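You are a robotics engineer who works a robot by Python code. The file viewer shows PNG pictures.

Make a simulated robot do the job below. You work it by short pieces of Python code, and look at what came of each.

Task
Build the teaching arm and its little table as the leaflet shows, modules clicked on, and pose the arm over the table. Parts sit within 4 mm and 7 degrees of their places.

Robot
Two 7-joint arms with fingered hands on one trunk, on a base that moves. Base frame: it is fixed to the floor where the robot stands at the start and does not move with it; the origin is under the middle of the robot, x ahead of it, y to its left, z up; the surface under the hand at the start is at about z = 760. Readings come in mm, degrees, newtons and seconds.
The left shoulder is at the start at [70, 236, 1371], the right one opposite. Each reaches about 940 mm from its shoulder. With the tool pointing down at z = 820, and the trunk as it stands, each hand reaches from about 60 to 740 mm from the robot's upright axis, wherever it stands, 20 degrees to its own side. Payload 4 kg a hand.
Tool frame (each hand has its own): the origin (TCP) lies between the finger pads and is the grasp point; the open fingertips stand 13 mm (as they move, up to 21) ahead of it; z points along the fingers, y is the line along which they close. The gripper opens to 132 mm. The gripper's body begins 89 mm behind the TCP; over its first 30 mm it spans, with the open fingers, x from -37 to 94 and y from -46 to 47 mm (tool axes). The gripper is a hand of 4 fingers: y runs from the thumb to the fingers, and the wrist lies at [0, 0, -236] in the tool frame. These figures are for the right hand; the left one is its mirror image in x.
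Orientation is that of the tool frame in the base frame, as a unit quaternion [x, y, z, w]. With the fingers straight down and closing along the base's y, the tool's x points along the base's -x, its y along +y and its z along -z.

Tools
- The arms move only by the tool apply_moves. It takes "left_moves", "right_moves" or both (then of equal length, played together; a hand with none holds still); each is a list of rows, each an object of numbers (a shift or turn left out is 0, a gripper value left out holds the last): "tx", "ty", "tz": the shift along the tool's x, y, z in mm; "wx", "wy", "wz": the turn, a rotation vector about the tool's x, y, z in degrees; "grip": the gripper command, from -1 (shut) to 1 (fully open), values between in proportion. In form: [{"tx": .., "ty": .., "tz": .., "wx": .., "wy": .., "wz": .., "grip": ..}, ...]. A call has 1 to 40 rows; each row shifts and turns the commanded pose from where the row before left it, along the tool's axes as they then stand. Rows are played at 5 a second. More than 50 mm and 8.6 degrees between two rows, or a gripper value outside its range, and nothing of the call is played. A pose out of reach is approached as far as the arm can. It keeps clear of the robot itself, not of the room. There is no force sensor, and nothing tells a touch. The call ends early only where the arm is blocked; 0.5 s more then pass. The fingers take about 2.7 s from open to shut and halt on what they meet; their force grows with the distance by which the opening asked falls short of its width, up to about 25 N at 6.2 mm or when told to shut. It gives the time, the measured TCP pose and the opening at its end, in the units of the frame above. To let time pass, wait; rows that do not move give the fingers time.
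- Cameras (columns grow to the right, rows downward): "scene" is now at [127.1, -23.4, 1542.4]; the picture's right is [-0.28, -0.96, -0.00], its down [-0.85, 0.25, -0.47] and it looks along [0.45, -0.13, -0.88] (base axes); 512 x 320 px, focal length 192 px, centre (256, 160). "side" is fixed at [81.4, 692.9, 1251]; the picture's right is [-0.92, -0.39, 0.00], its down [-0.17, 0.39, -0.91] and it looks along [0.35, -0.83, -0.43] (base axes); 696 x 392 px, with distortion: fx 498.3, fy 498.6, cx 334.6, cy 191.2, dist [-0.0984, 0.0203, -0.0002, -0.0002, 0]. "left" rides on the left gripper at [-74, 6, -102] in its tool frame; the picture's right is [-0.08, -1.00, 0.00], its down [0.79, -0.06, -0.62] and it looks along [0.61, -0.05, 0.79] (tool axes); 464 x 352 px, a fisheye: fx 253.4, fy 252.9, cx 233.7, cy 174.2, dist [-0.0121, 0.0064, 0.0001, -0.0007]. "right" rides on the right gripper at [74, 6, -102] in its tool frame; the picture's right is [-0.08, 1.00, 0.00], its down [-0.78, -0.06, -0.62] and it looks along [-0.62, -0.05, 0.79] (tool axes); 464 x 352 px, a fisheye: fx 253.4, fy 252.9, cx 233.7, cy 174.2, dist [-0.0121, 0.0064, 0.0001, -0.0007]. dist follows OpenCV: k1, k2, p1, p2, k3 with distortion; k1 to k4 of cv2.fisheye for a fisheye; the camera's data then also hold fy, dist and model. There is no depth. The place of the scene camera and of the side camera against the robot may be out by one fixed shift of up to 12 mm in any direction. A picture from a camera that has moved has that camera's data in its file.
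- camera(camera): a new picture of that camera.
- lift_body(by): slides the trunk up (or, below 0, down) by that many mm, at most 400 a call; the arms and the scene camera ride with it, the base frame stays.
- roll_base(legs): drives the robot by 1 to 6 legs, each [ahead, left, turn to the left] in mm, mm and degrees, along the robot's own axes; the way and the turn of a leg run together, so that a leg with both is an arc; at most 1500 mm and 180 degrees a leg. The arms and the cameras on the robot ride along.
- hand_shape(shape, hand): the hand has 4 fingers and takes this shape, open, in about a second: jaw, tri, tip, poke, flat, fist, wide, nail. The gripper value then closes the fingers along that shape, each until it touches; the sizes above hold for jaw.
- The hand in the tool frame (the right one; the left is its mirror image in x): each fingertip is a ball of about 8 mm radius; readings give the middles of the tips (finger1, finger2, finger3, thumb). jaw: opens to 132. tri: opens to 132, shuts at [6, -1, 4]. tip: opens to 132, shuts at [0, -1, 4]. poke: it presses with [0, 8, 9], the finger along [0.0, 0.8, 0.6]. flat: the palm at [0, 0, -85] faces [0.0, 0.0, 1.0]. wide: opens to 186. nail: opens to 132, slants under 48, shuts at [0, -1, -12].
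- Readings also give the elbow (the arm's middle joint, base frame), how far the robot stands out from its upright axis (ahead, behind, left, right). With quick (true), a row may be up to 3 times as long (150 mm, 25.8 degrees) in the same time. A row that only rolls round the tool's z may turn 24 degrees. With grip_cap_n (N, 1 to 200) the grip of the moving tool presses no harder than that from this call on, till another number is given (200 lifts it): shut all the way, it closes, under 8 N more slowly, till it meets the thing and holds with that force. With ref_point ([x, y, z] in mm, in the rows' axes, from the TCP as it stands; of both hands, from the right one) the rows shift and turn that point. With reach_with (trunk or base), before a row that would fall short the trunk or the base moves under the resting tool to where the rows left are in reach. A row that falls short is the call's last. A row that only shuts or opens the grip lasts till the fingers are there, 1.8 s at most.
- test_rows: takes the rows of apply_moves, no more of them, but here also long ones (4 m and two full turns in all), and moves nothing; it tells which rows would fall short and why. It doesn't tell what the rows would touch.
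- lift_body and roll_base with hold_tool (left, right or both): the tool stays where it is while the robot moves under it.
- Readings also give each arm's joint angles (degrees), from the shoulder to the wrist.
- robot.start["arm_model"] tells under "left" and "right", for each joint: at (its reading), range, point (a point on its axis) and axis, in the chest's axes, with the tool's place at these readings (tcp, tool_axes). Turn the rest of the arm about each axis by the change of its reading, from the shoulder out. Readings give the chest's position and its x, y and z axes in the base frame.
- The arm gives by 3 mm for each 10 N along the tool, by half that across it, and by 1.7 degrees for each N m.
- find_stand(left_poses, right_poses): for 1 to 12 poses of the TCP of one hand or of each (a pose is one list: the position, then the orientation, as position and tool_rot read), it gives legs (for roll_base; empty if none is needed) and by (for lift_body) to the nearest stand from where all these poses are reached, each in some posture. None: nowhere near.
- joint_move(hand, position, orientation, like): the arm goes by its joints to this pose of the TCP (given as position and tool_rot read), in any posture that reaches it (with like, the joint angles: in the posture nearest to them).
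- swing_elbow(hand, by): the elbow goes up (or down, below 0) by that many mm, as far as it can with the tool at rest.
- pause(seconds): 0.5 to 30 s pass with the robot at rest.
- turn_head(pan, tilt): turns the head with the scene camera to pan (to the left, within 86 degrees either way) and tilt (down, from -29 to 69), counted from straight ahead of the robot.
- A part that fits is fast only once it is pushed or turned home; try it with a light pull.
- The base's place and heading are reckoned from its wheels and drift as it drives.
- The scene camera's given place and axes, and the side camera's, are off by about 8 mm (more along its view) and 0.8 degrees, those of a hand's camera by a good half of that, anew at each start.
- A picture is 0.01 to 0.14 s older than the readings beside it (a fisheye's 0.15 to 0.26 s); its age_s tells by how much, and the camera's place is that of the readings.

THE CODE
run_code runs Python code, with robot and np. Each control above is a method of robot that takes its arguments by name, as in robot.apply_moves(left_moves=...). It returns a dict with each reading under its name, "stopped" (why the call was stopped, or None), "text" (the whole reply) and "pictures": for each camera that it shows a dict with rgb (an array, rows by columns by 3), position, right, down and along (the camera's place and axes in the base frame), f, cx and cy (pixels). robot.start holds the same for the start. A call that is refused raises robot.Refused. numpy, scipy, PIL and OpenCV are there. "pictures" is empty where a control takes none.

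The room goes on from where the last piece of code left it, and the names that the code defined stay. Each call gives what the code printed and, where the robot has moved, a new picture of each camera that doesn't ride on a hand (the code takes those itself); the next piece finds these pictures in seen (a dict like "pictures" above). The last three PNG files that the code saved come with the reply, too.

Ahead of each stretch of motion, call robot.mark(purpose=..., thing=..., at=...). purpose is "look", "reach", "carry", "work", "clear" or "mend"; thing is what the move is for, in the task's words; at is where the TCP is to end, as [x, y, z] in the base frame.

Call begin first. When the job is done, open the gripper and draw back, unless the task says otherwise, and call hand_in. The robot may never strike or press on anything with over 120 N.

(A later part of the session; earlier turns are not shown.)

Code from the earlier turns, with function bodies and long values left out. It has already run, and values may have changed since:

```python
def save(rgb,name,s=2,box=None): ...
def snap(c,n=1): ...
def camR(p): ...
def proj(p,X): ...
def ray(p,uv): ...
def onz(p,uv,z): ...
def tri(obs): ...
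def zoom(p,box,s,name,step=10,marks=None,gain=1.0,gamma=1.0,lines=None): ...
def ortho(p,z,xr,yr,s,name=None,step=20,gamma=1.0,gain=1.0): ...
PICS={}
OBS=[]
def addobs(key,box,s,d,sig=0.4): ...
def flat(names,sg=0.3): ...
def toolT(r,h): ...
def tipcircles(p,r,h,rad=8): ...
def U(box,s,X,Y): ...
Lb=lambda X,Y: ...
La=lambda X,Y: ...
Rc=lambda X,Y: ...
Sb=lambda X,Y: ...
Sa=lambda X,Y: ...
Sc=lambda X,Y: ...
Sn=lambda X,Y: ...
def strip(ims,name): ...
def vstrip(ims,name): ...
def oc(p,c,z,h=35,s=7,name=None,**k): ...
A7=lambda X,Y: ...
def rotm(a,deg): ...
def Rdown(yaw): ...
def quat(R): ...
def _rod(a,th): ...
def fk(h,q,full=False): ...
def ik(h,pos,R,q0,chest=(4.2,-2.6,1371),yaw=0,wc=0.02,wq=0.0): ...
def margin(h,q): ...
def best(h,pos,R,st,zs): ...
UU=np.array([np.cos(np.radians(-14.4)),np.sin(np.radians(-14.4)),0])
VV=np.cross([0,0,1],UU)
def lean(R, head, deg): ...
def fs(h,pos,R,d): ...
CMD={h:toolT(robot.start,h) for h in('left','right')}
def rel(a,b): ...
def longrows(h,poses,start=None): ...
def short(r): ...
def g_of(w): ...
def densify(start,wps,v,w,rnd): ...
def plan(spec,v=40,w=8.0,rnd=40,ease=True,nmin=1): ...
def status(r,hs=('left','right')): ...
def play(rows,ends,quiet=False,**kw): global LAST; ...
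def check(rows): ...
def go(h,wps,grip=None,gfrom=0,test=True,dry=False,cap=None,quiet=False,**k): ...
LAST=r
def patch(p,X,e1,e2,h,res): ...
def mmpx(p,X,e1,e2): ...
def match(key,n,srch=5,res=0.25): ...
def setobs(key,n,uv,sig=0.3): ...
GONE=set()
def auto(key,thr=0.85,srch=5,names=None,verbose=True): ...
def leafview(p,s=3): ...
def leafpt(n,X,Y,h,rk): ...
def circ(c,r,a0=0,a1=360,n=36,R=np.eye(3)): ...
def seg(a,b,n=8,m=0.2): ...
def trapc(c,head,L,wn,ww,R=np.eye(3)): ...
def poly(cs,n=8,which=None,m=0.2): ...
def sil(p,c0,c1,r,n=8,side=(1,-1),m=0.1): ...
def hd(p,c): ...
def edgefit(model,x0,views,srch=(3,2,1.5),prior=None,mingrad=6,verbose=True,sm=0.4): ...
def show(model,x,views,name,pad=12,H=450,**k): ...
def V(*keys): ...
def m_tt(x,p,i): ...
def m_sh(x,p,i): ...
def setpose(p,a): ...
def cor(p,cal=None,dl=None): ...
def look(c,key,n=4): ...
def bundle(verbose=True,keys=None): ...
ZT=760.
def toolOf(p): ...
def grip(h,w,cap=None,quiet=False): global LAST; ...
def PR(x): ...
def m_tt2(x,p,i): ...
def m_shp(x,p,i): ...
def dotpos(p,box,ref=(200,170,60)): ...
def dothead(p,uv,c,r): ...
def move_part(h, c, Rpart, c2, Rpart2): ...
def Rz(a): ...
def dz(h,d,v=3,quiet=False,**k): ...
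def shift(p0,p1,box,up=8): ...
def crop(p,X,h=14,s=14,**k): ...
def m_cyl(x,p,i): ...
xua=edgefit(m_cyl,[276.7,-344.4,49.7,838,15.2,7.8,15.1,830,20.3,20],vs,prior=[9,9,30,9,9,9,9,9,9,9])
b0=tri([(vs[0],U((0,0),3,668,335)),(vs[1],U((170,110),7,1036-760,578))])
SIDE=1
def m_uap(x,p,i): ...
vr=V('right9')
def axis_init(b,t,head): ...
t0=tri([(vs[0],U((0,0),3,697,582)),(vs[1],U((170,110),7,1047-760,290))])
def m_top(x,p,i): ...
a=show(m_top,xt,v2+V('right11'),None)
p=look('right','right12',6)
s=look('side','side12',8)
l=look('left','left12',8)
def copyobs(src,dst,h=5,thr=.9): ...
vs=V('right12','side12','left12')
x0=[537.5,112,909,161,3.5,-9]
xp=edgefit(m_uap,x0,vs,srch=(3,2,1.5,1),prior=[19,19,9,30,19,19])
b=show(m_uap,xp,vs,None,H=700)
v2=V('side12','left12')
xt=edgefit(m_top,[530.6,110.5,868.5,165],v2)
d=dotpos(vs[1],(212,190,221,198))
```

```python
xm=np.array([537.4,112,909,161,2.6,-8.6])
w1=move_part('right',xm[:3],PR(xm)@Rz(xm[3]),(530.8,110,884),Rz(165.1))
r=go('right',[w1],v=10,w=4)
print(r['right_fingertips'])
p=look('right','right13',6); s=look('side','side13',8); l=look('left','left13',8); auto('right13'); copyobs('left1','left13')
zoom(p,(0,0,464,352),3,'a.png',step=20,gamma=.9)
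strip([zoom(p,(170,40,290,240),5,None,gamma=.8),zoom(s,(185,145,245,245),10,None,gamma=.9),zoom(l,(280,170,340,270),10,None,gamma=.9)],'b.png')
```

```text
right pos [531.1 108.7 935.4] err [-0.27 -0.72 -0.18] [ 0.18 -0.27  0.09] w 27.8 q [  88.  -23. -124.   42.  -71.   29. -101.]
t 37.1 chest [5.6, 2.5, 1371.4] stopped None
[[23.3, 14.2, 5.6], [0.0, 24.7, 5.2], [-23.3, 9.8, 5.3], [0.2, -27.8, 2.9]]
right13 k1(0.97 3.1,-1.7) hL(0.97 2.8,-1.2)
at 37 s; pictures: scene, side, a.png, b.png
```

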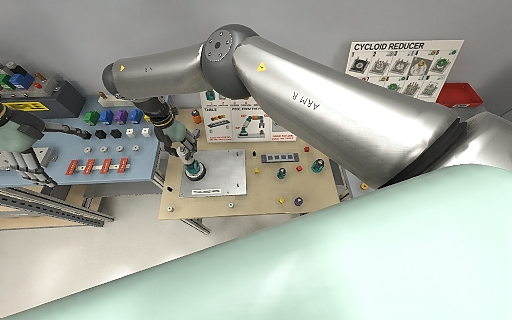

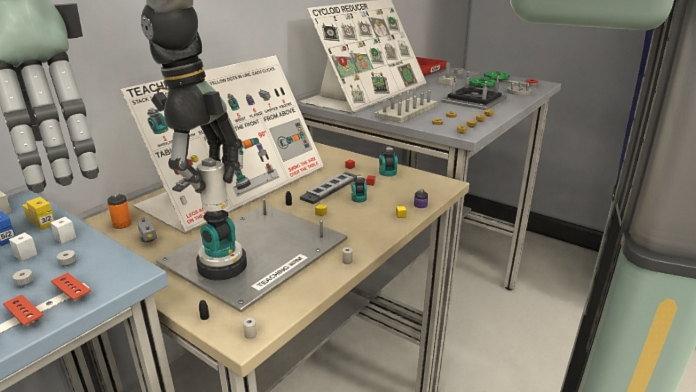

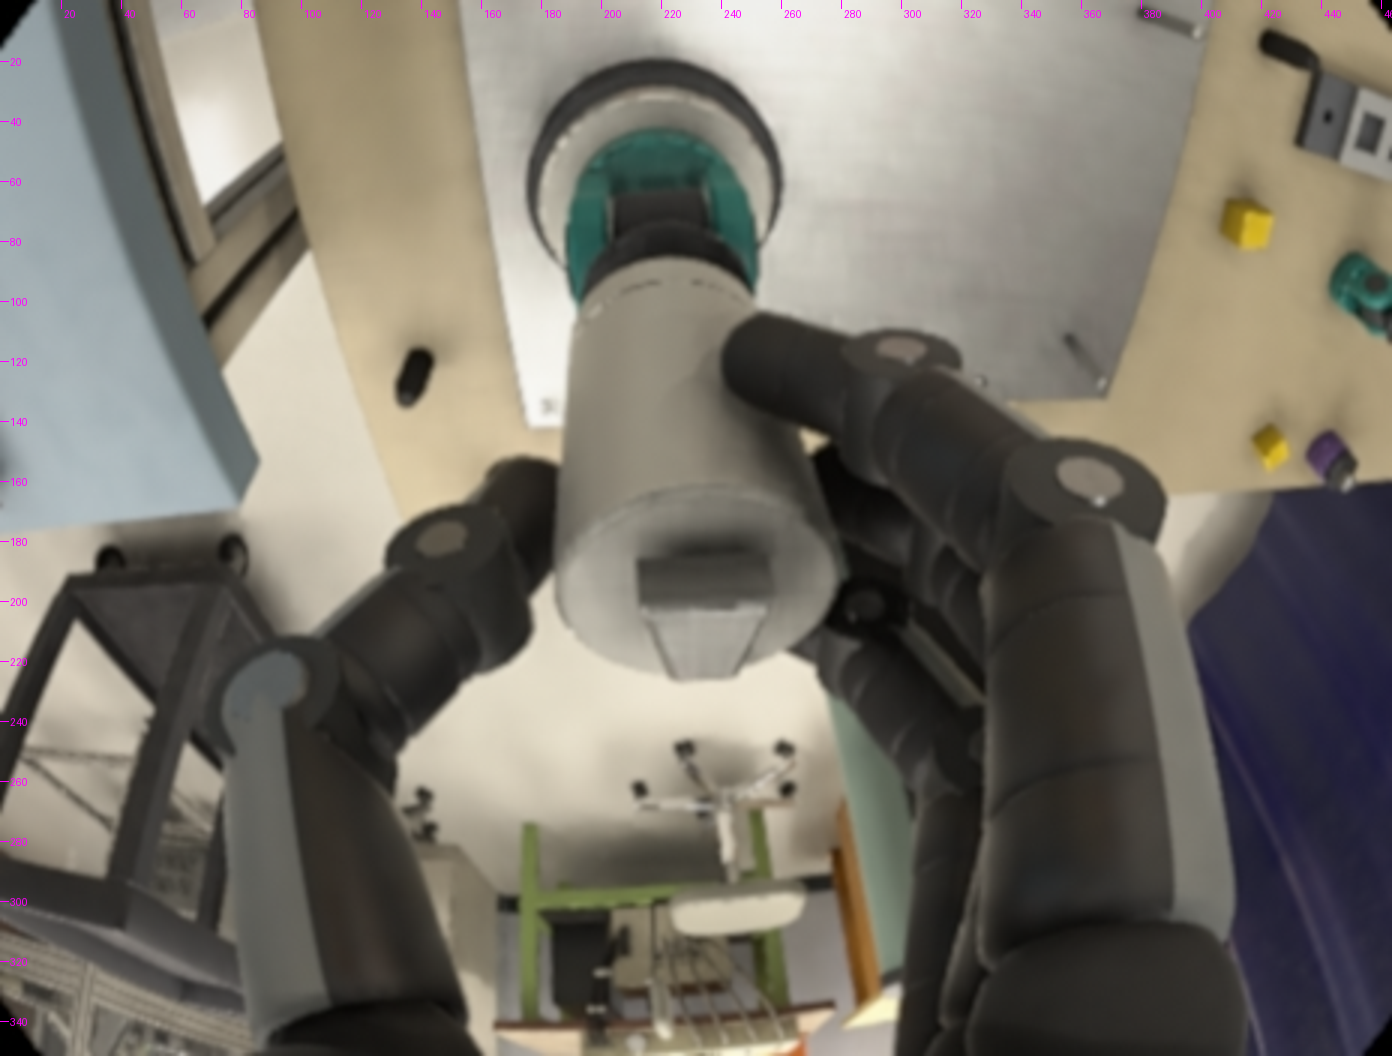

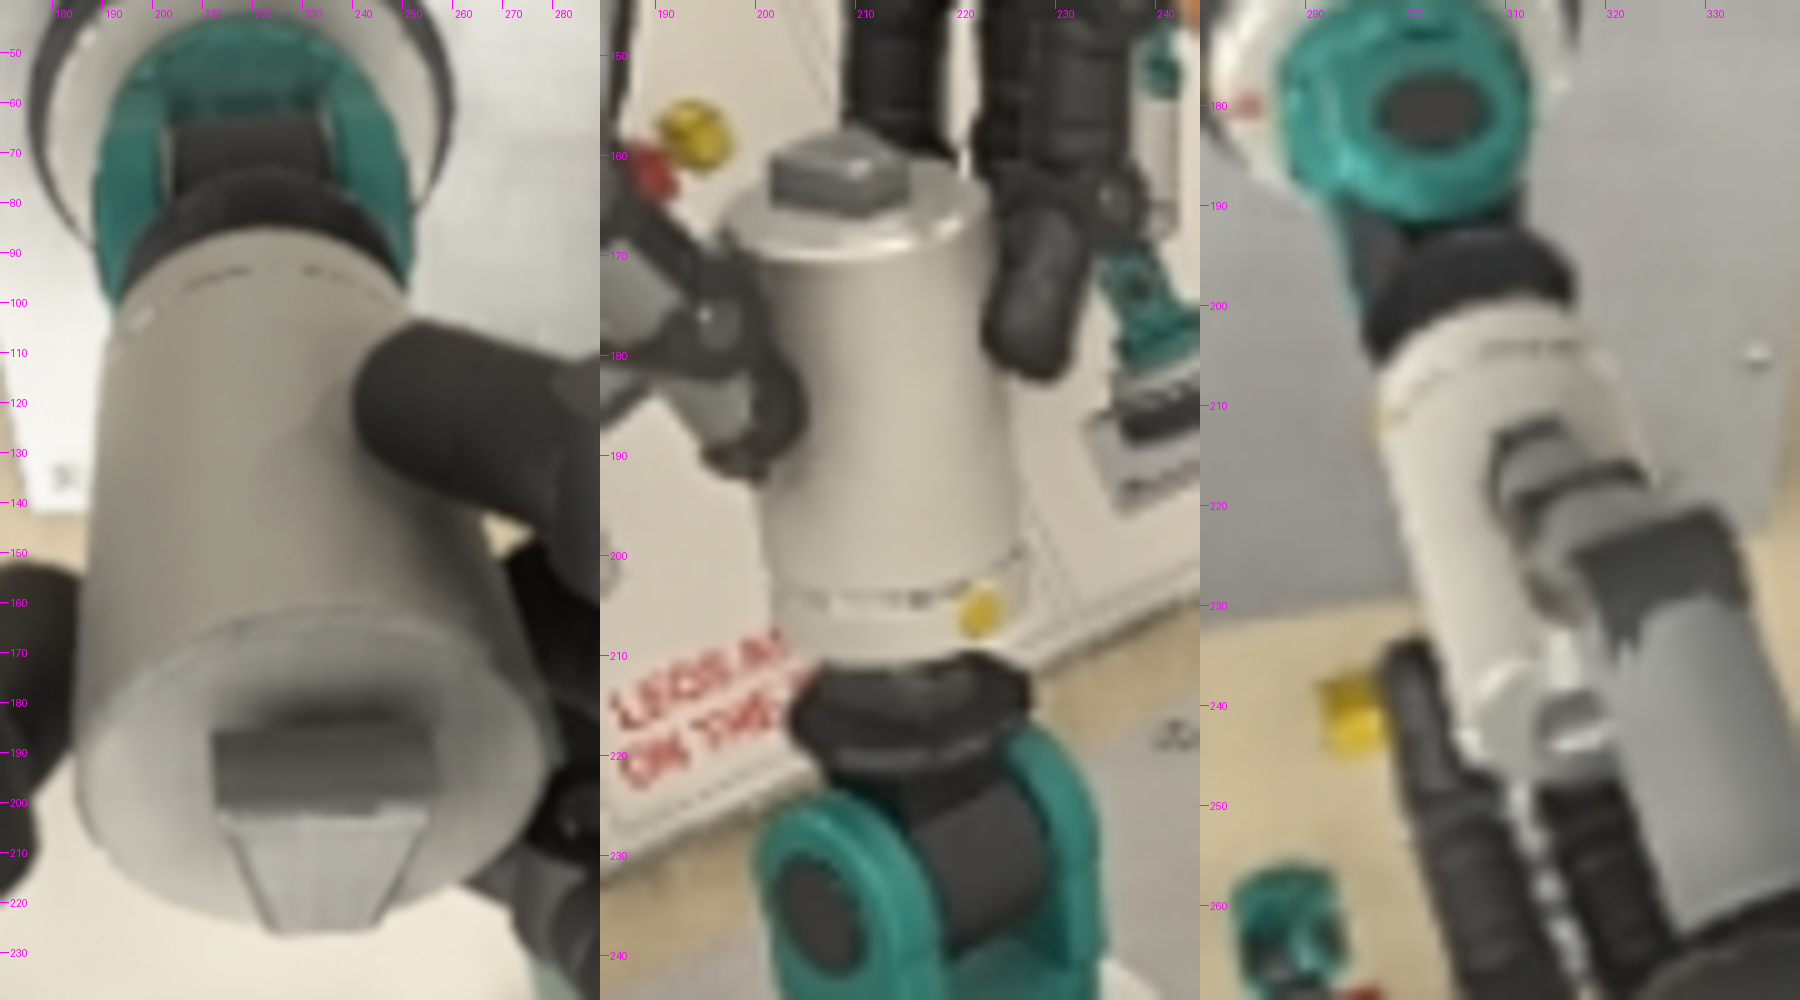

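```python
addobs('right13',(0,0),3,dict(stB=(1197,32),stBb=(1144,13),stF=(1102,383),stFb=(1069,340),sFR=(981,381),sFL=(549,405),pFL=(529,428),pFR=(1107,399)),0.5)
bundle()
vs=V('right13','side13','left13')
x0=[530.8,110,884,165,0,0]
xp=edgefit(m_uap,x0,vs,srch=(3,2,1.5,1),prior=[19,19,9,30,19,19]); b=show(m_uap,xp,vs,None,H=650)
for sub in([0,1],[0,2],[1,2]): edgefit(m_uap,xp,[vs[i] for i in sub],srch=(2,1.5,1),prior=[19,19,9,30,19,19])
def m_shr(x,p,i):
    cx,cy=x; a=hd(p,(cx,cy,0)); return [circ((cx,cy,803.5),25.6,a-40,a+40,14),circ((cx,cy,867.3),20.2,a-75,a-50,6),circ((cx,cy,867.3),20.2,a+50,a+75,6),circ((cx,cy,769),41.2,a-60,a+60,14)]
xs=edgefit(m_shr,[530.8,110],vs[:1]); a=show(m_shr,xs,vs[:1],None); vstrip([a,b],'a.png')
t,R=CMD['right']; go('right',[(t-[0,0,26],R)],dry=True,v=4)
```

```text
scene [ 5.12  4.86 11.82 -0.07  1.07  1.07] +- [4.55 5.73 1.83 0.39 0.31 0.16]
side [ 7.55  0.75  0.7  -0.47  0.07  0.56] +- [1.68 1.83 1.53 0.09 0.1  0.09]
left [-1.57 -0.45  5.07 -0.49  0.01  0.41] +- [0.72 0.57 0.8  0.1  0.1  0.1 ]
right [ 1.99 -3.32  2.8  -0.4  -0.2   0.4 ] +- [0.39 0.44 0.62 0.07 0.07 0.07]
right8 16 med 0.54 max 2.09 [ 0.78  0.74 -1.16 -0.18  0.03 -0.06]
{'stF': [413.3, -43.3, 802.8], 'stB': [556.3, -81.3, 802.8], 'tri': [501.6, 117.5, 803.2], 'y1': [457.1, -140.6, 777.1]} [0.41 0.42 0.8 ]
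[531.84 111.02 885.27 162.06   0.5   -1.61] med res px 0.18 n 110
[531.93 111.31 885.22 161.28   0.79  -1.82] med res px 0.16 n 80
[531.94 111.26 885.52 161.02   0.79  -1.27] med res px 0.20 n 86
[530.04 109.69 884.69 162.06   0.6    0.9 ] med res px 0.20 n 72
[530.37 110.55] med res px 0.21 n 39
8 every row is in reach
at 37 s; pictures: scene, side, a.png
```

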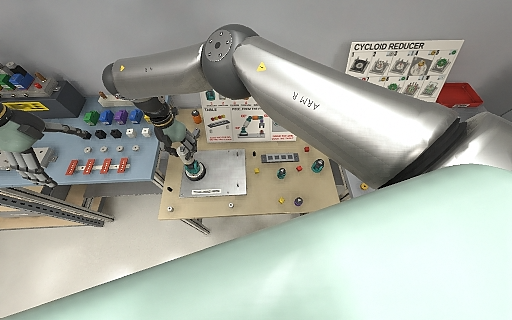

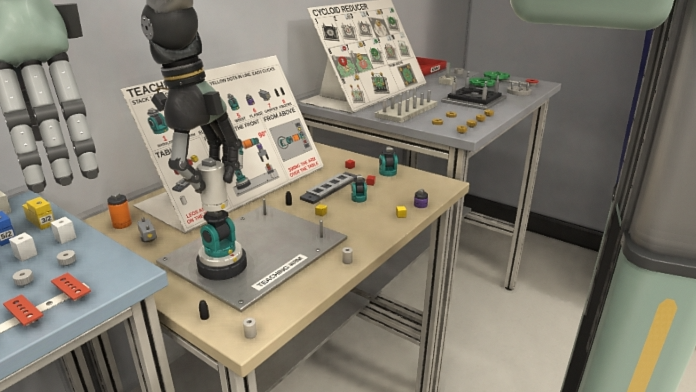

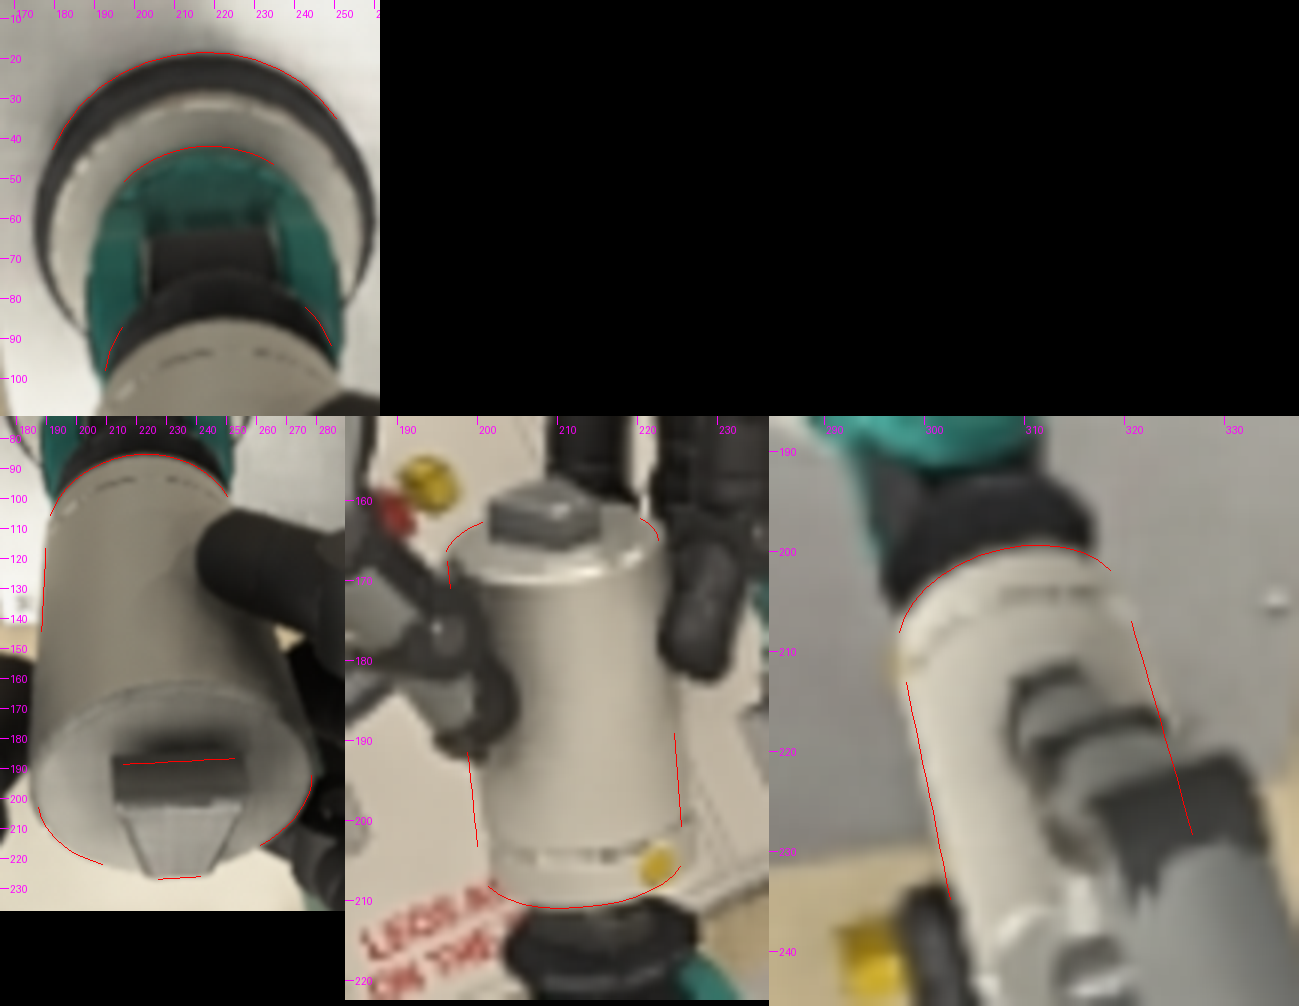

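```python
c=np.array([530.7,110.2,885])
w1=move_part('right',c+0.5*VV,Rz(164),(530.7,110.2,879),Rz(165.1)); w2=move_part('right',c+0.5*VV,Rz(164),(530.7,110.2,870.5),Rz(165.1))
r=go('right',[w1,w2],v=4,rnd=0)
print(r['right_fingertips'])
p=look('right','right14',6); s=look('side','side14',8); l=look('left','left14',8); auto('right14'); copyobs('left1','left14')
print(shift(PICS['right13'],PICS['right14'],(205,180,262,230)),shift(PICS['side13'],PICS['side14'],(200,158,218,172)))
strip([zoom(p,(170,40,290,240),5,None,gamma=.8),zoom(s,(185,145,245,245),10,None,gamma=.9),zoom(l,(280,170,340,270),10,None,gamma=.9)],'b.png')
```

```text
Traceback (most recent call last):
  File "code45", line 4, in <module>
    r=go('right',[w1,w2],v=4,rnd=0)
  File "code17", line 74, in go
    if 'every row is in reach' not in s: raise RuntimeError(s)
                                         ^^^^^^^^^^^^^^^^^^^^^
RuntimeError: right hand would fall short: row 4 (row 4: joint 2 at its end (1 is at the shoulder); short by 3.0 mm and 0.0 degrees; the last pose is in reach with the trunk moved by -50.0 mm; with reach_with the robot looks for a place from which the rows are in reach)
at 37 s; pictures: scene, side
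```

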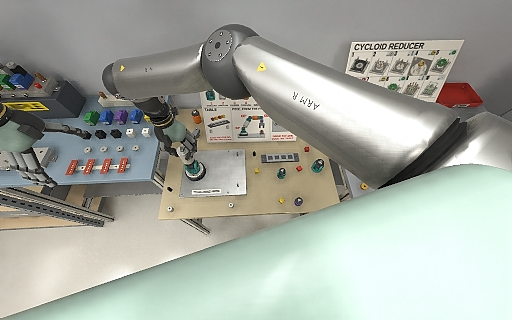

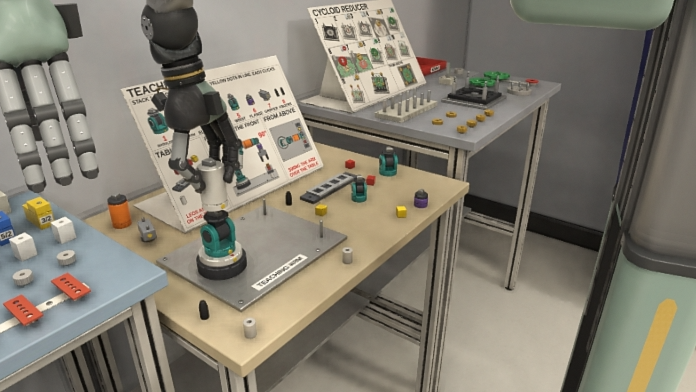

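```python
ch=np.array(LAST['chest position']); q=np.array(LAST['right_joint angles']); print(q,LAST['right_elbow'])
T,R=fk('right',q); off=CMD['right'][0]-(T+ch); print(off)
for d in(0,-40,-80,-120):
    for zz in(0,-25):
        qq,e,er=ik('right',CMD['right'][0]-off+[0,0,zz],CMD['right'][1],q,ch+[0,0,d],wc=.02); print(d,zz,qq.round(0),round(e,1),(fk('right',qq,True)[2][3]+ch+[0,0,d]).round(0))
```

```text
[  88.   -22.7 -124.3   42.5  -70.6   29.  -101. ] [378.5, -76.6, 1343.1]
[ 1.97 -1.76 -4.3 ]
0 0 [  88.  -22. -123.   43.  -71.   28. -101.] 1.5 [ 382.  -77. 1344.]
0 -25 [  84.  -22. -122.   40.  -71.   25. -103.] 2.9 [ 380.  -77. 1324.]
-40 0 [  96.  -22. -127.   50.  -68.   36.  -95.] 0.2 [ 385.  -79. 1345.]
-40 -25 [  91.  -22. -125.   45.  -70.   31.  -99.] 0.8 [ 383.  -77. 1318.]
-80 0 [ 102.  -21. -127.   54.  -67.   39.  -93.] 0.2 [ 384.  -85. 1338.]
-80 -25 [  98.  -21. -127.   52.  -67.   37.  -94.] 0.2 [ 385.  -82. 1317.]
-120 0 [ 107.  -20. -127.   58.  -66.   44.  -91.] 0.2 [ 379.  -88. 1330.]
-120 -25 [ 104.  -20. -127.   56.  -67.   41.  -92.] 0.2 [ 383.  -86. 1310.]
at 37 s; pictures: none, as the robot has not moved
```

```python
robot.mark(purpose='carry',thing='upper arm module',at=[531,109,921])
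r=robot.lift_body(by=-70,hold_tool='both'); LAST=r; status(r)
p=look('right','right14',6); s=look('side','side14',8); l=look('left','left14',8); auto('right14'); print(copyobs('left1','left14'),copyobs('right13','right14')); bundle(False)
print('in hand',shift(PICS['right13'],PICS['right14'],(205,180,262,230)),'side',shift(PICS['side13'],PICS['side14'],(200,158,218,172)),shift(PICS['side13'],PICS['side14'],(217,201,227,210)),'stack in right',shift(PICS['right13'],PICS['right14'],(185,35,255,75)))
print(toolOf(cor(PICS['right13']))[0],toolOf(cor(PICS['right14']))[0])
vs=V('right14','side14','left14')
for sub in([0,1,2],[1,2]): edgefit(m_uap,[530.8,110,885,163,0,0],[vs[i] for i in sub],srch=(3,2,1.5,1),prior=[19,19,9,30,19,19])
```

```text
left pos [ 519.2  382.6 1081. ] err [-0.8  2.6  1. ] [-0.31  0.08  0.1 ] w 132.1 q [ 125.   56. -124.  100.  -83.   18.  -81.]
right pos [531.  109.  936.9] err [-0.37 -0.42  1.32] [ 0.05 -0.38 -0.01] w 27.8 q [  96.  -20. -118.   50.  -76.   30. -100.]
t 38.9 chest [4.8, 2.3, 1303.5] stopped None
right14 k1(0.97 0.3,-1.3) hL(0.98 0.5,-0.9)
6 7
in hand (array([-0.25,  0.  ]), 0.99) side (array([-0.38, -0.62]), 0.954) (array([-0.75, -0.38]), 0.867) stack in right (array([-1.5 ,  0.38]), 0.993)
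[530.41 109.79 935.9 ] [530.85 108.67 936.6 ]
[532.37 110.08 885.49 158.63   0.6   -2.38] med res px 0.22 n 120
[530.14 109.9  885.82 163.    -0.69   0.95] med res px 0.14 n 73
at 39 s; pictures: scene, side
```

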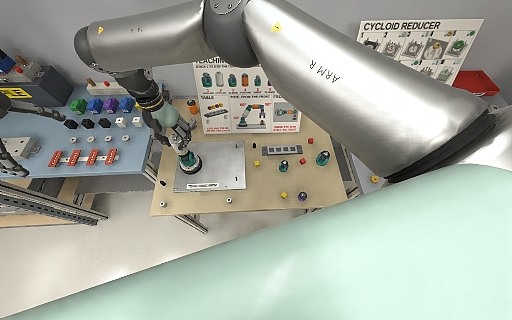

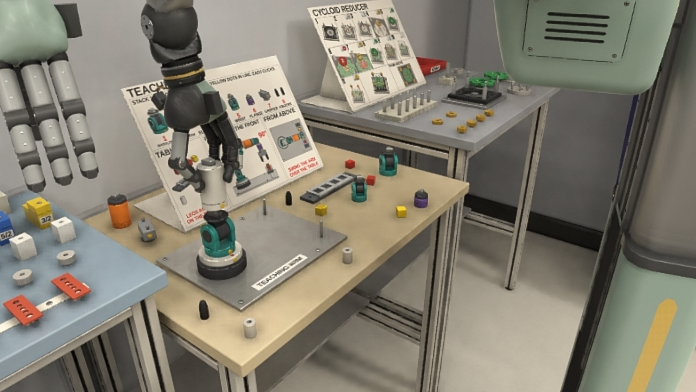

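```python
c=np.array([530.7,110.2,885.8])+0.4*UU-0.3*VV
w1=move_part('right',c,Rz(163.8),(530.7,110.2,879),Rz(165.1)); w2=move_part('right',c,Rz(163.8),(530.7,110.2,870.5),Rz(165.1))
r=go('right',[w1,w2],v=4,rnd=0)
print(r['right_fingertips'])
p=look('right','right15',6); s=look('side','side15',8); l=look('left','left15',8); auto('right15'); copyobs('left14','left15')
print(shift(PICS['right14'],PICS['right15'],(205,180,262,230)))
strip([zoom(p,(170,40,290,240),5,None,gamma=.8),zoom(s,(185,145,245,245),10,None,gamma=.9),zoom(l,(280,170,340,270),10,None,gamma=.9)],'b.png')
```

```text
right pos [529.7 109.5 919.6] err [-1.37 -0.32 -0.68] [-0.08 -0.21 -0.15] w 27.8 q [  96.  -21. -123.   50.  -72.   33.  -99.]
t 40.3 chest [4.9, 2.9, 1300.4] stopped None
[[23.3, 14.2, 5.6], [0.1, 25.3, 5.1], [-23.4, 10.3, 5.2], [0.2, -27.8, 2.9]]
right15 hL(0.98 -1.2,0.8)
(array([0.75, 0.38]), 0.994)
at 40 s; pictures: scene, side, b.png
```

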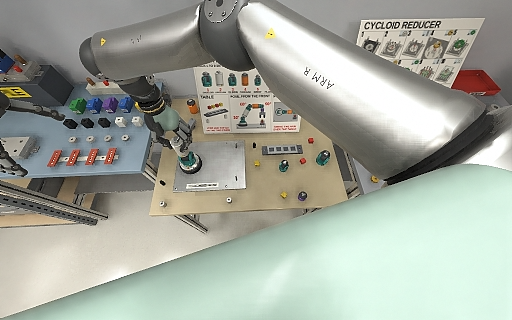

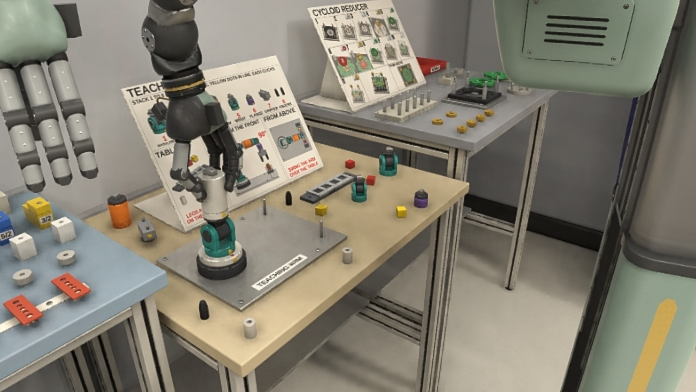

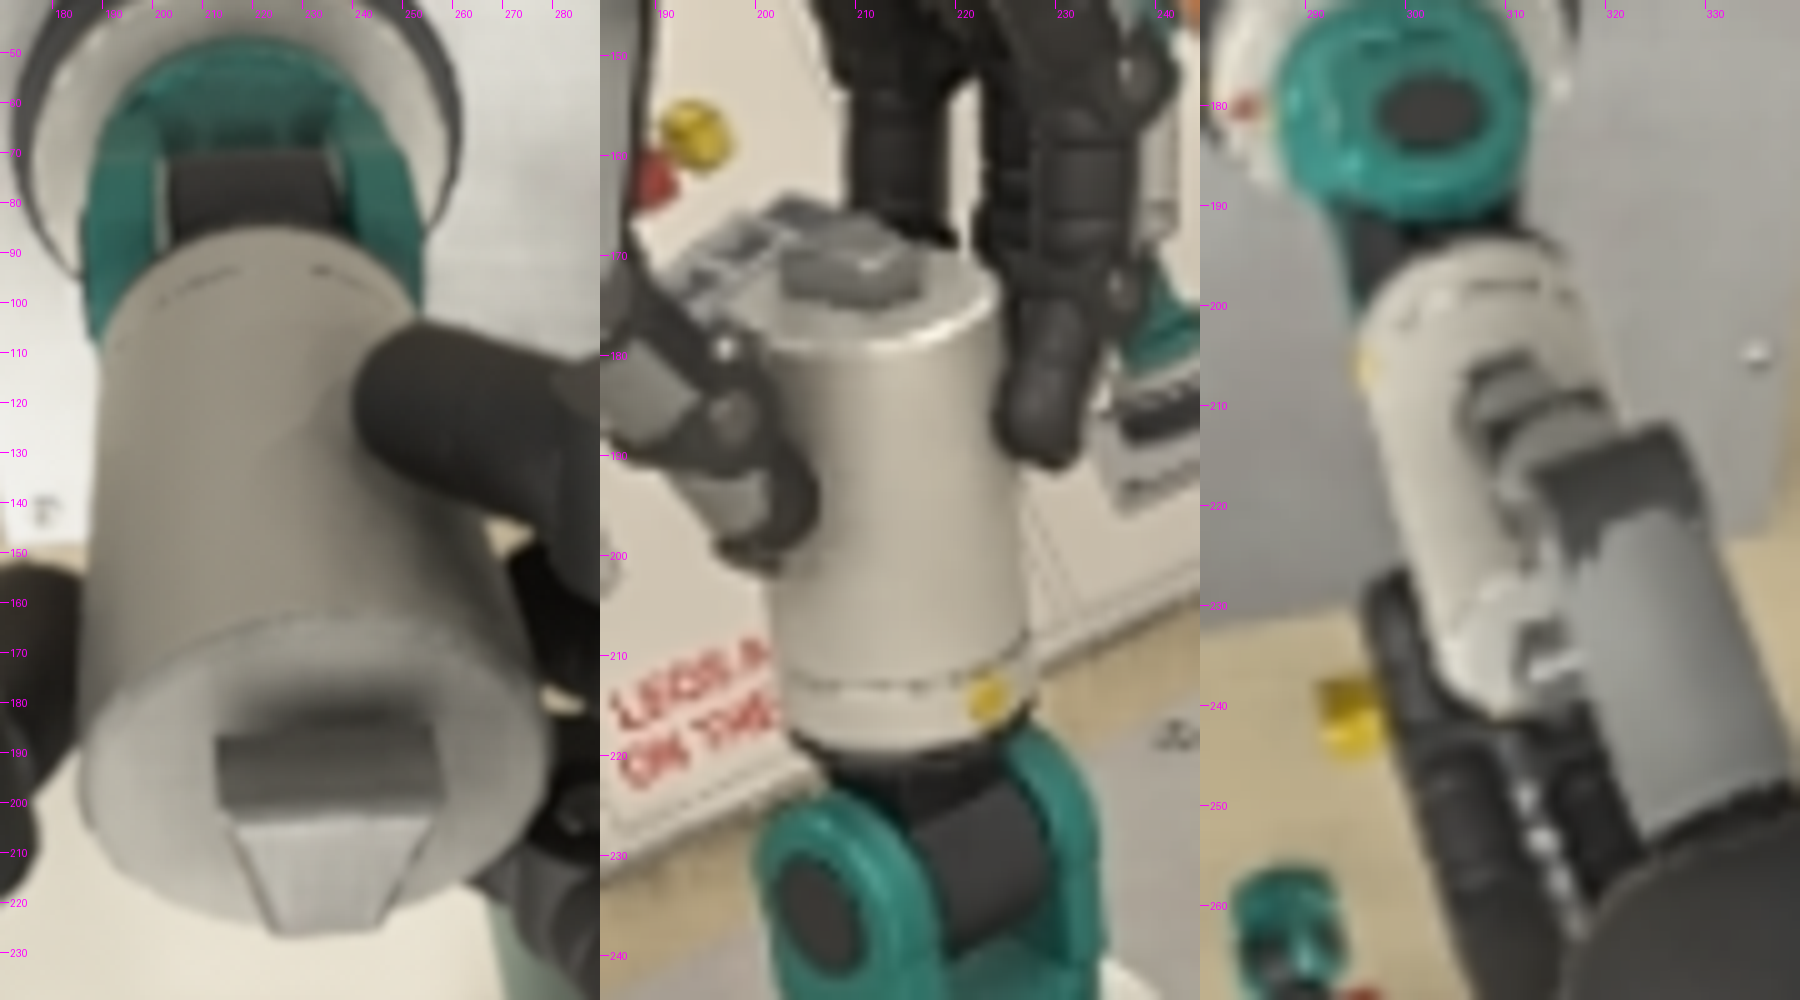

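```python
t,R=CMD['right']
robot.mark(purpose='work',thing='press the upper arm home',at=[float(t[0]),float(t[1]),float(t[2]-7.5)])
r=dz('right',-7.5)
p=look('right','right16',4); s=look('side','side16',6)
print('press: part',shift(PICS['side15'],PICS['side16'],(205,208,228,221)),'in hand',shift(PICS['right15'],PICS['right16'],(205,180,262,230)))
robot.mark(purpose='work',thing='light pull on the upper arm',at=[float(t[0]),float(t[1]),float(t[2])])
r=dz('right',7.5,v=4)
p=look('right','right17',4); s=look('side','side17',6)
print('pull: part',shift(PICS['side16'],PICS['side17'],(205,208,228,221)),'in hand',shift(PICS['right16'],PICS['right17'],(205,180,262,230)))
strip([zoom(PICS[k],(190,160,245,245),10,None,gamma=.9) for k in('side15','side16','side17')],'b.png')
```

```text
right pos [530.1 110.5 918.3] err [-0.97  0.68  5.52] [ 0.04 -0.33  0.07] w 28.1 q [  96.  -21. -123.   49.  -72.   33.  -99.]
t 41.1 chest [3.9, 3.0, 1300.7] stopped None
press: part (array([0.12, 0.75]), 0.962) in hand (array([-0.5,  2. ]), 0.991)
right pos [530.6 109.1 919.2] err [-0.47 -0.72 -1.08] [ 0.05 -0.21  0.07] w 28.2 q [  96.  -21. -123.   50.  -72.   33.  -99.]
t 42.0 chest [6.7, 2.8, 1301.6] stopped None
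pull: part (array([0., 0.]), 0.99) in hand (array([ 0.12, -0.5 ]), 0.993)
at 42 s; pictures: scene, side, b.png
```

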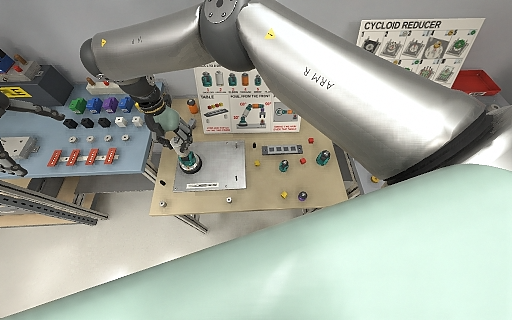

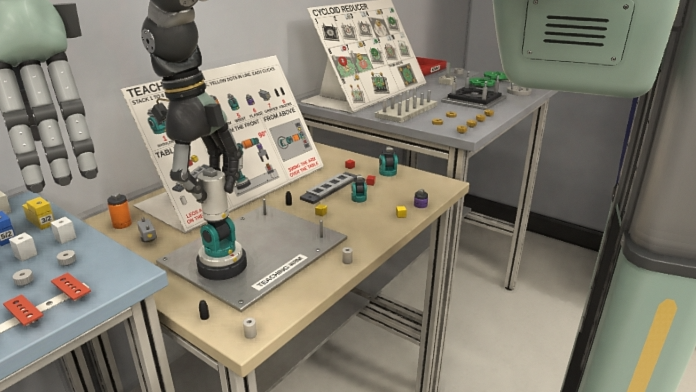

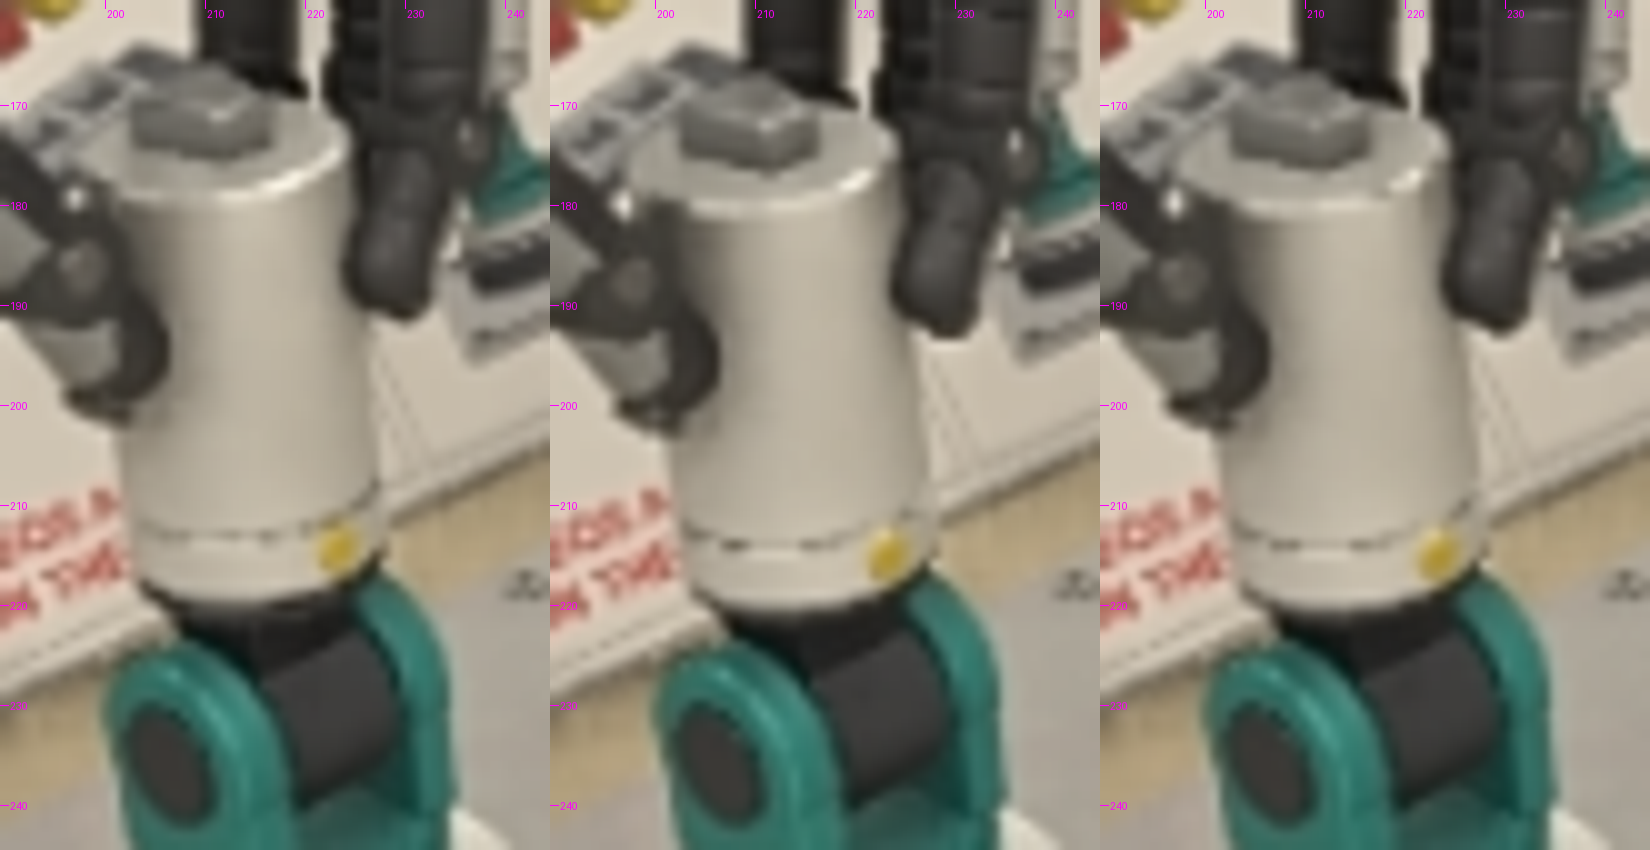

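```python
def m_hinge(x,p,i):
    cx,cy,h,zp,L,wn,ww,zd,rd,rb=x; a=hd(p,(cx,cy,0)); el=np.degrees(np.arctan2(p['position'][2]-zd,np.hypot(*(p['position'][:2]-[cx,cy]))))
    o=[]
    if p['name']=='side': return [circ((cx,cy,ZT+1),rb,a-70,a+70,14)]+sil(p,(cx,cy,ZT+2),(cx,cy,ZT+9),rb,3)
    if el<80: o+=[circ((cx,cy,ZT+1),rb,a-45,a+45,12)]
    o+=[circ((cx,cy,zd),rd,a+110,a+140,6),circ((cx,cy,zd),rd,a-140,a-110,6)]
    return o+poly(trapc((cx,cy,zp),h,L,wn,ww))
vs=V('right0','right8','side8')
xel=edgefit(m_hinge,[392.5,-397,303,827,15,8,15,819,16,21.5],vs,prior=[9,9,30,9,9,9,9,9,9,9]); a=show(m_hinge,xel,vs,None,H=400)
vs=V('right0','right1','side8','left0')
xwr=edgefit(m_hinge,[408,-235,303,814,11,6,11,808,12,16.5],vs,prior=[9,9,30,9,9,9,9,9,9,9]); b=show(m_hinge,xwr,vs,None,H=400)
vstrip([a,b],'a.png')
```

```text
[ 392.77 -396.74  304.97  827.46   15.14    7.47   14.7   813.86   18.57   21.24] med res px 0.11 n 120
[ 408.73 -235.06  300.23  816.16   11.35    5.82   11.35  809.43   12.44   16.87] med res px 0.11 n 186
at 42 s; pictures: a.png
```

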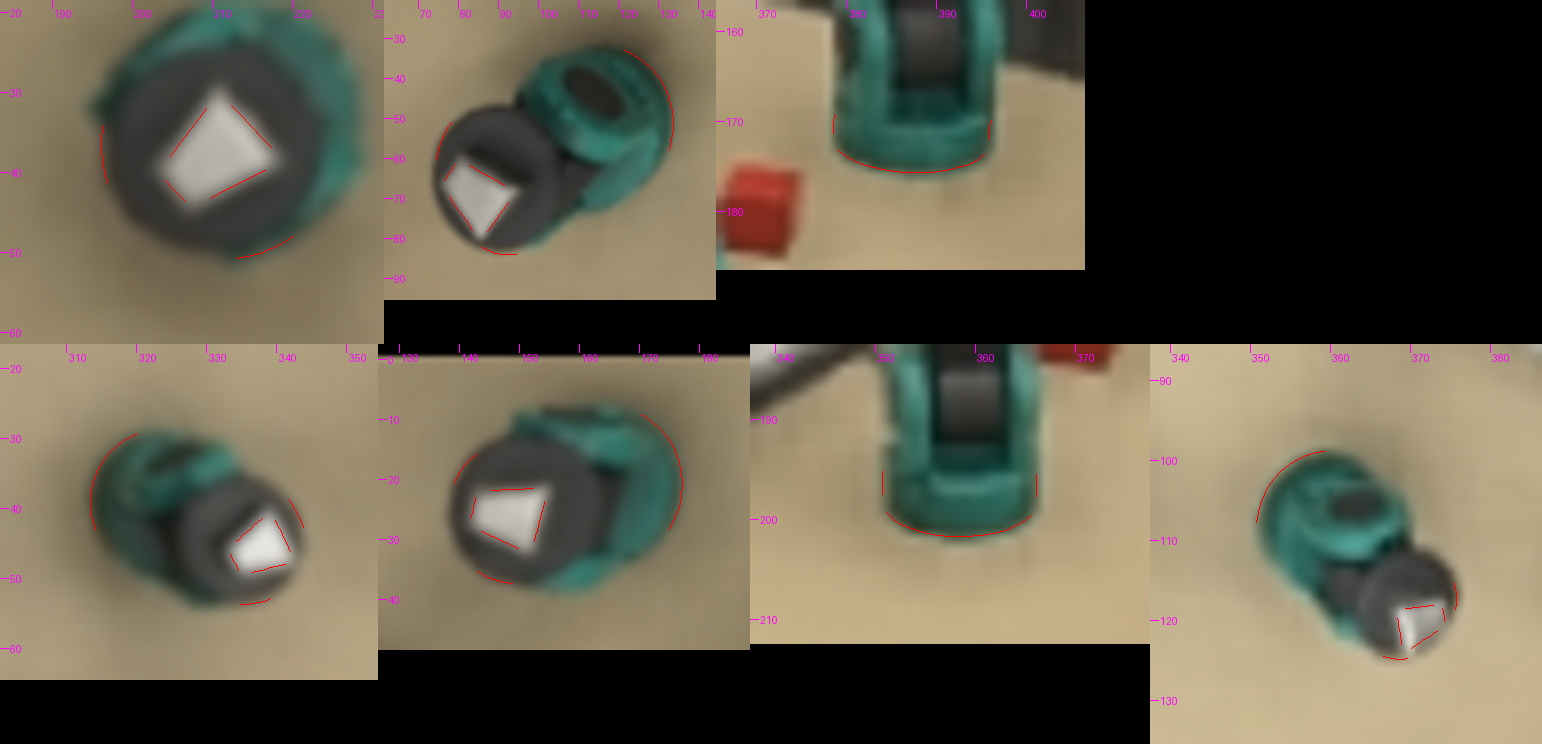

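```python
robot.mark(purpose='clear',thing='upper arm module',at=[531,110,990])
r=grip('right',66)
t,R=CMD['right']
robot.mark(purpose='reach',thing='elbow module',at=[392.8,-396.7,797])
r=go('right',[((t[0],t[1],995),R),((450,-150,990),Rdown(145)),((392.8,-396.7,900),Rdown(125)),((392.8,-396.7,850),Rdown(125))],v=45,rnd=30)
p=look('right','right18',4); s=look('side','side18',8); l=look('left','left18',8); auto('right18'); copyobs('left14','left18'); bundle(False)
vs=V('right0','right18')
xel[7]=819; xel[8]=16
xel=edgefit(m_hinge,xel,vs,prior=[9,9,30,9,9,9,9,9,9,9]); a=show(m_hinge,xel,vs,None,H=500)
strip([a,zoom(s,(185,155,250,265),6,None)],'a.png')
```

```text
right pos [529.5 109.3 921.1] err [-1.57 -0.52  0.82] [ 0.05 -0.21  0.07] w 66.7 q [  96.  -21. -123.   50.  -72.   33.  -99.]
t 43.9 chest [4.3, 3.0, 1301.4] stopped None
[[23.3, 41.0, 4.9], [0.2, 41.3, 5.3], [-22.4, 40.5, 5.0], [0.2, -43.8, 4.1]]
right pos [ 390.1 -396.1  846.3] err [-2.7  0.6 -3.7] [ 0.04 -0.41  0.23] w 66.1 q [  94.   73. -123.  115.  -62.  -11.  -86.]
t 48.1 chest [3.1, 0.6, 1299.7] stopped None
right18 k1(0.97 -0.5,2.1) k2(0.98 -0.4,1.8) k3(0.97 -0.4,1.7) k4(0.97 -0.3,1.3) hR(0.95 -0.7,1.1)
[ 392.4  -397.16  304.95  827.2    13.98    7.56   14.41  815.58   17.72   22.09] med res px 0.19 n 99
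at 48 s; pictures: scene, side, a.png
```

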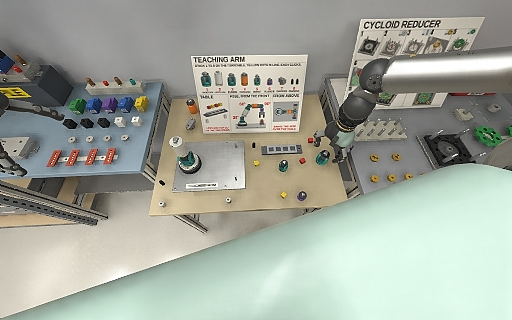

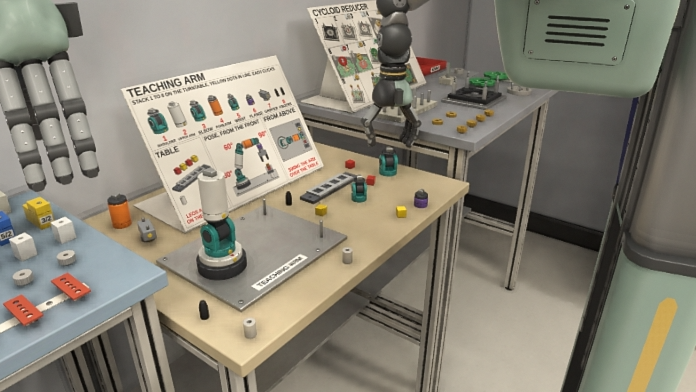

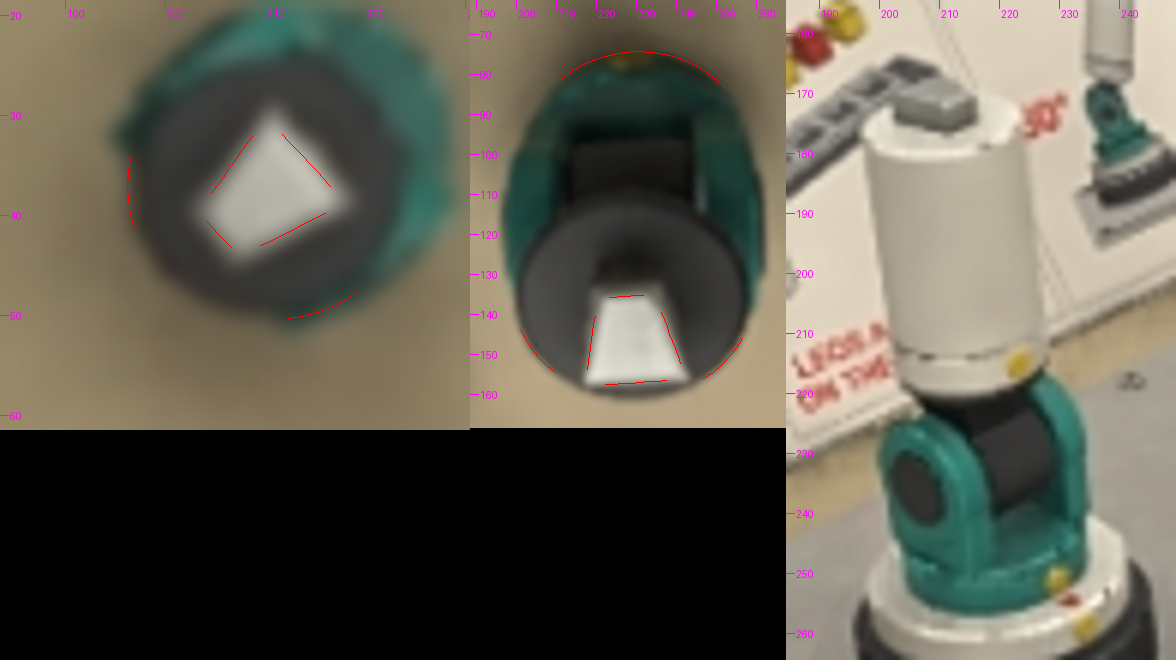

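```python
t,R=toolOf(cor(PICS['right18'])); e=t-CMD['right'][0]; print(e)
r=go('right',[(np.array([392.5,-397,797])-e*[.7,.7,.5],Rdown(125))],v=25,grip=60)
p=look('right','right19',4); auto('right19'); bundle(False); p=cor(PICS['right19'])
def m_hinge2(x,p,i):
    cx,cy,h,zp,L,wn,ww,zd,rd,rb=x; a=hd(p,(cx,cy,0))
    return [circ((cx,cy,ZT+1),rb,a-40,a+40,12),circ((cx,cy,zd),rd,a+105,a+140,8),circ((cx,cy,zd),rd,a-140,a-105,8)]+poly(trapc((cx,cy,zp),h,L,wn,ww),which=[2] if i else None)
vs=V('right18','right19'); xel=edgefit(m_hinge2,[392.5,-397,305,827.2,14.5,7.6,14.5,819,16.5,22],vs,prior=[9,9,30,3,9,9,9,3,9,9])
t,R=toolOf(p); print(t,R.T@(np.array([xel[0],xel[1],792])-t))
zoom(p,(110,60,360,250),5,'a.png',lines=tipcircles(p,r,'right')+[proj(p,a) for a,b in m_hinge2(xel,p,1)],gamma=.8)
```

```text
[-2.2   0.04 -4.  ]
right pos [ 392.5 -396.4  796.7] err [-1.54  0.63 -2.3 ] [ 0.04 -0.41  0.23] w 60.2 q [  87.   69. -124.  110.  -54.  -13.  -89.]
t 49.3 chest [3.2, 0.6, 1299.7] stopped None
right19 k3(0.86 -0.1,-3.7) k4(0.96 -0.5,-3.1) hR(0.95 -0.7,-2.9)
[ 391.89 -396.2   305.23  824.82   14.02    7.82   14.49  815.48   17.03   23.32] med res px 0.18 n 95
[ 392.75 -395.54  796.73] [0.04 1.12 4.72]
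at 49 s; pictures: scene, side, a.png
```

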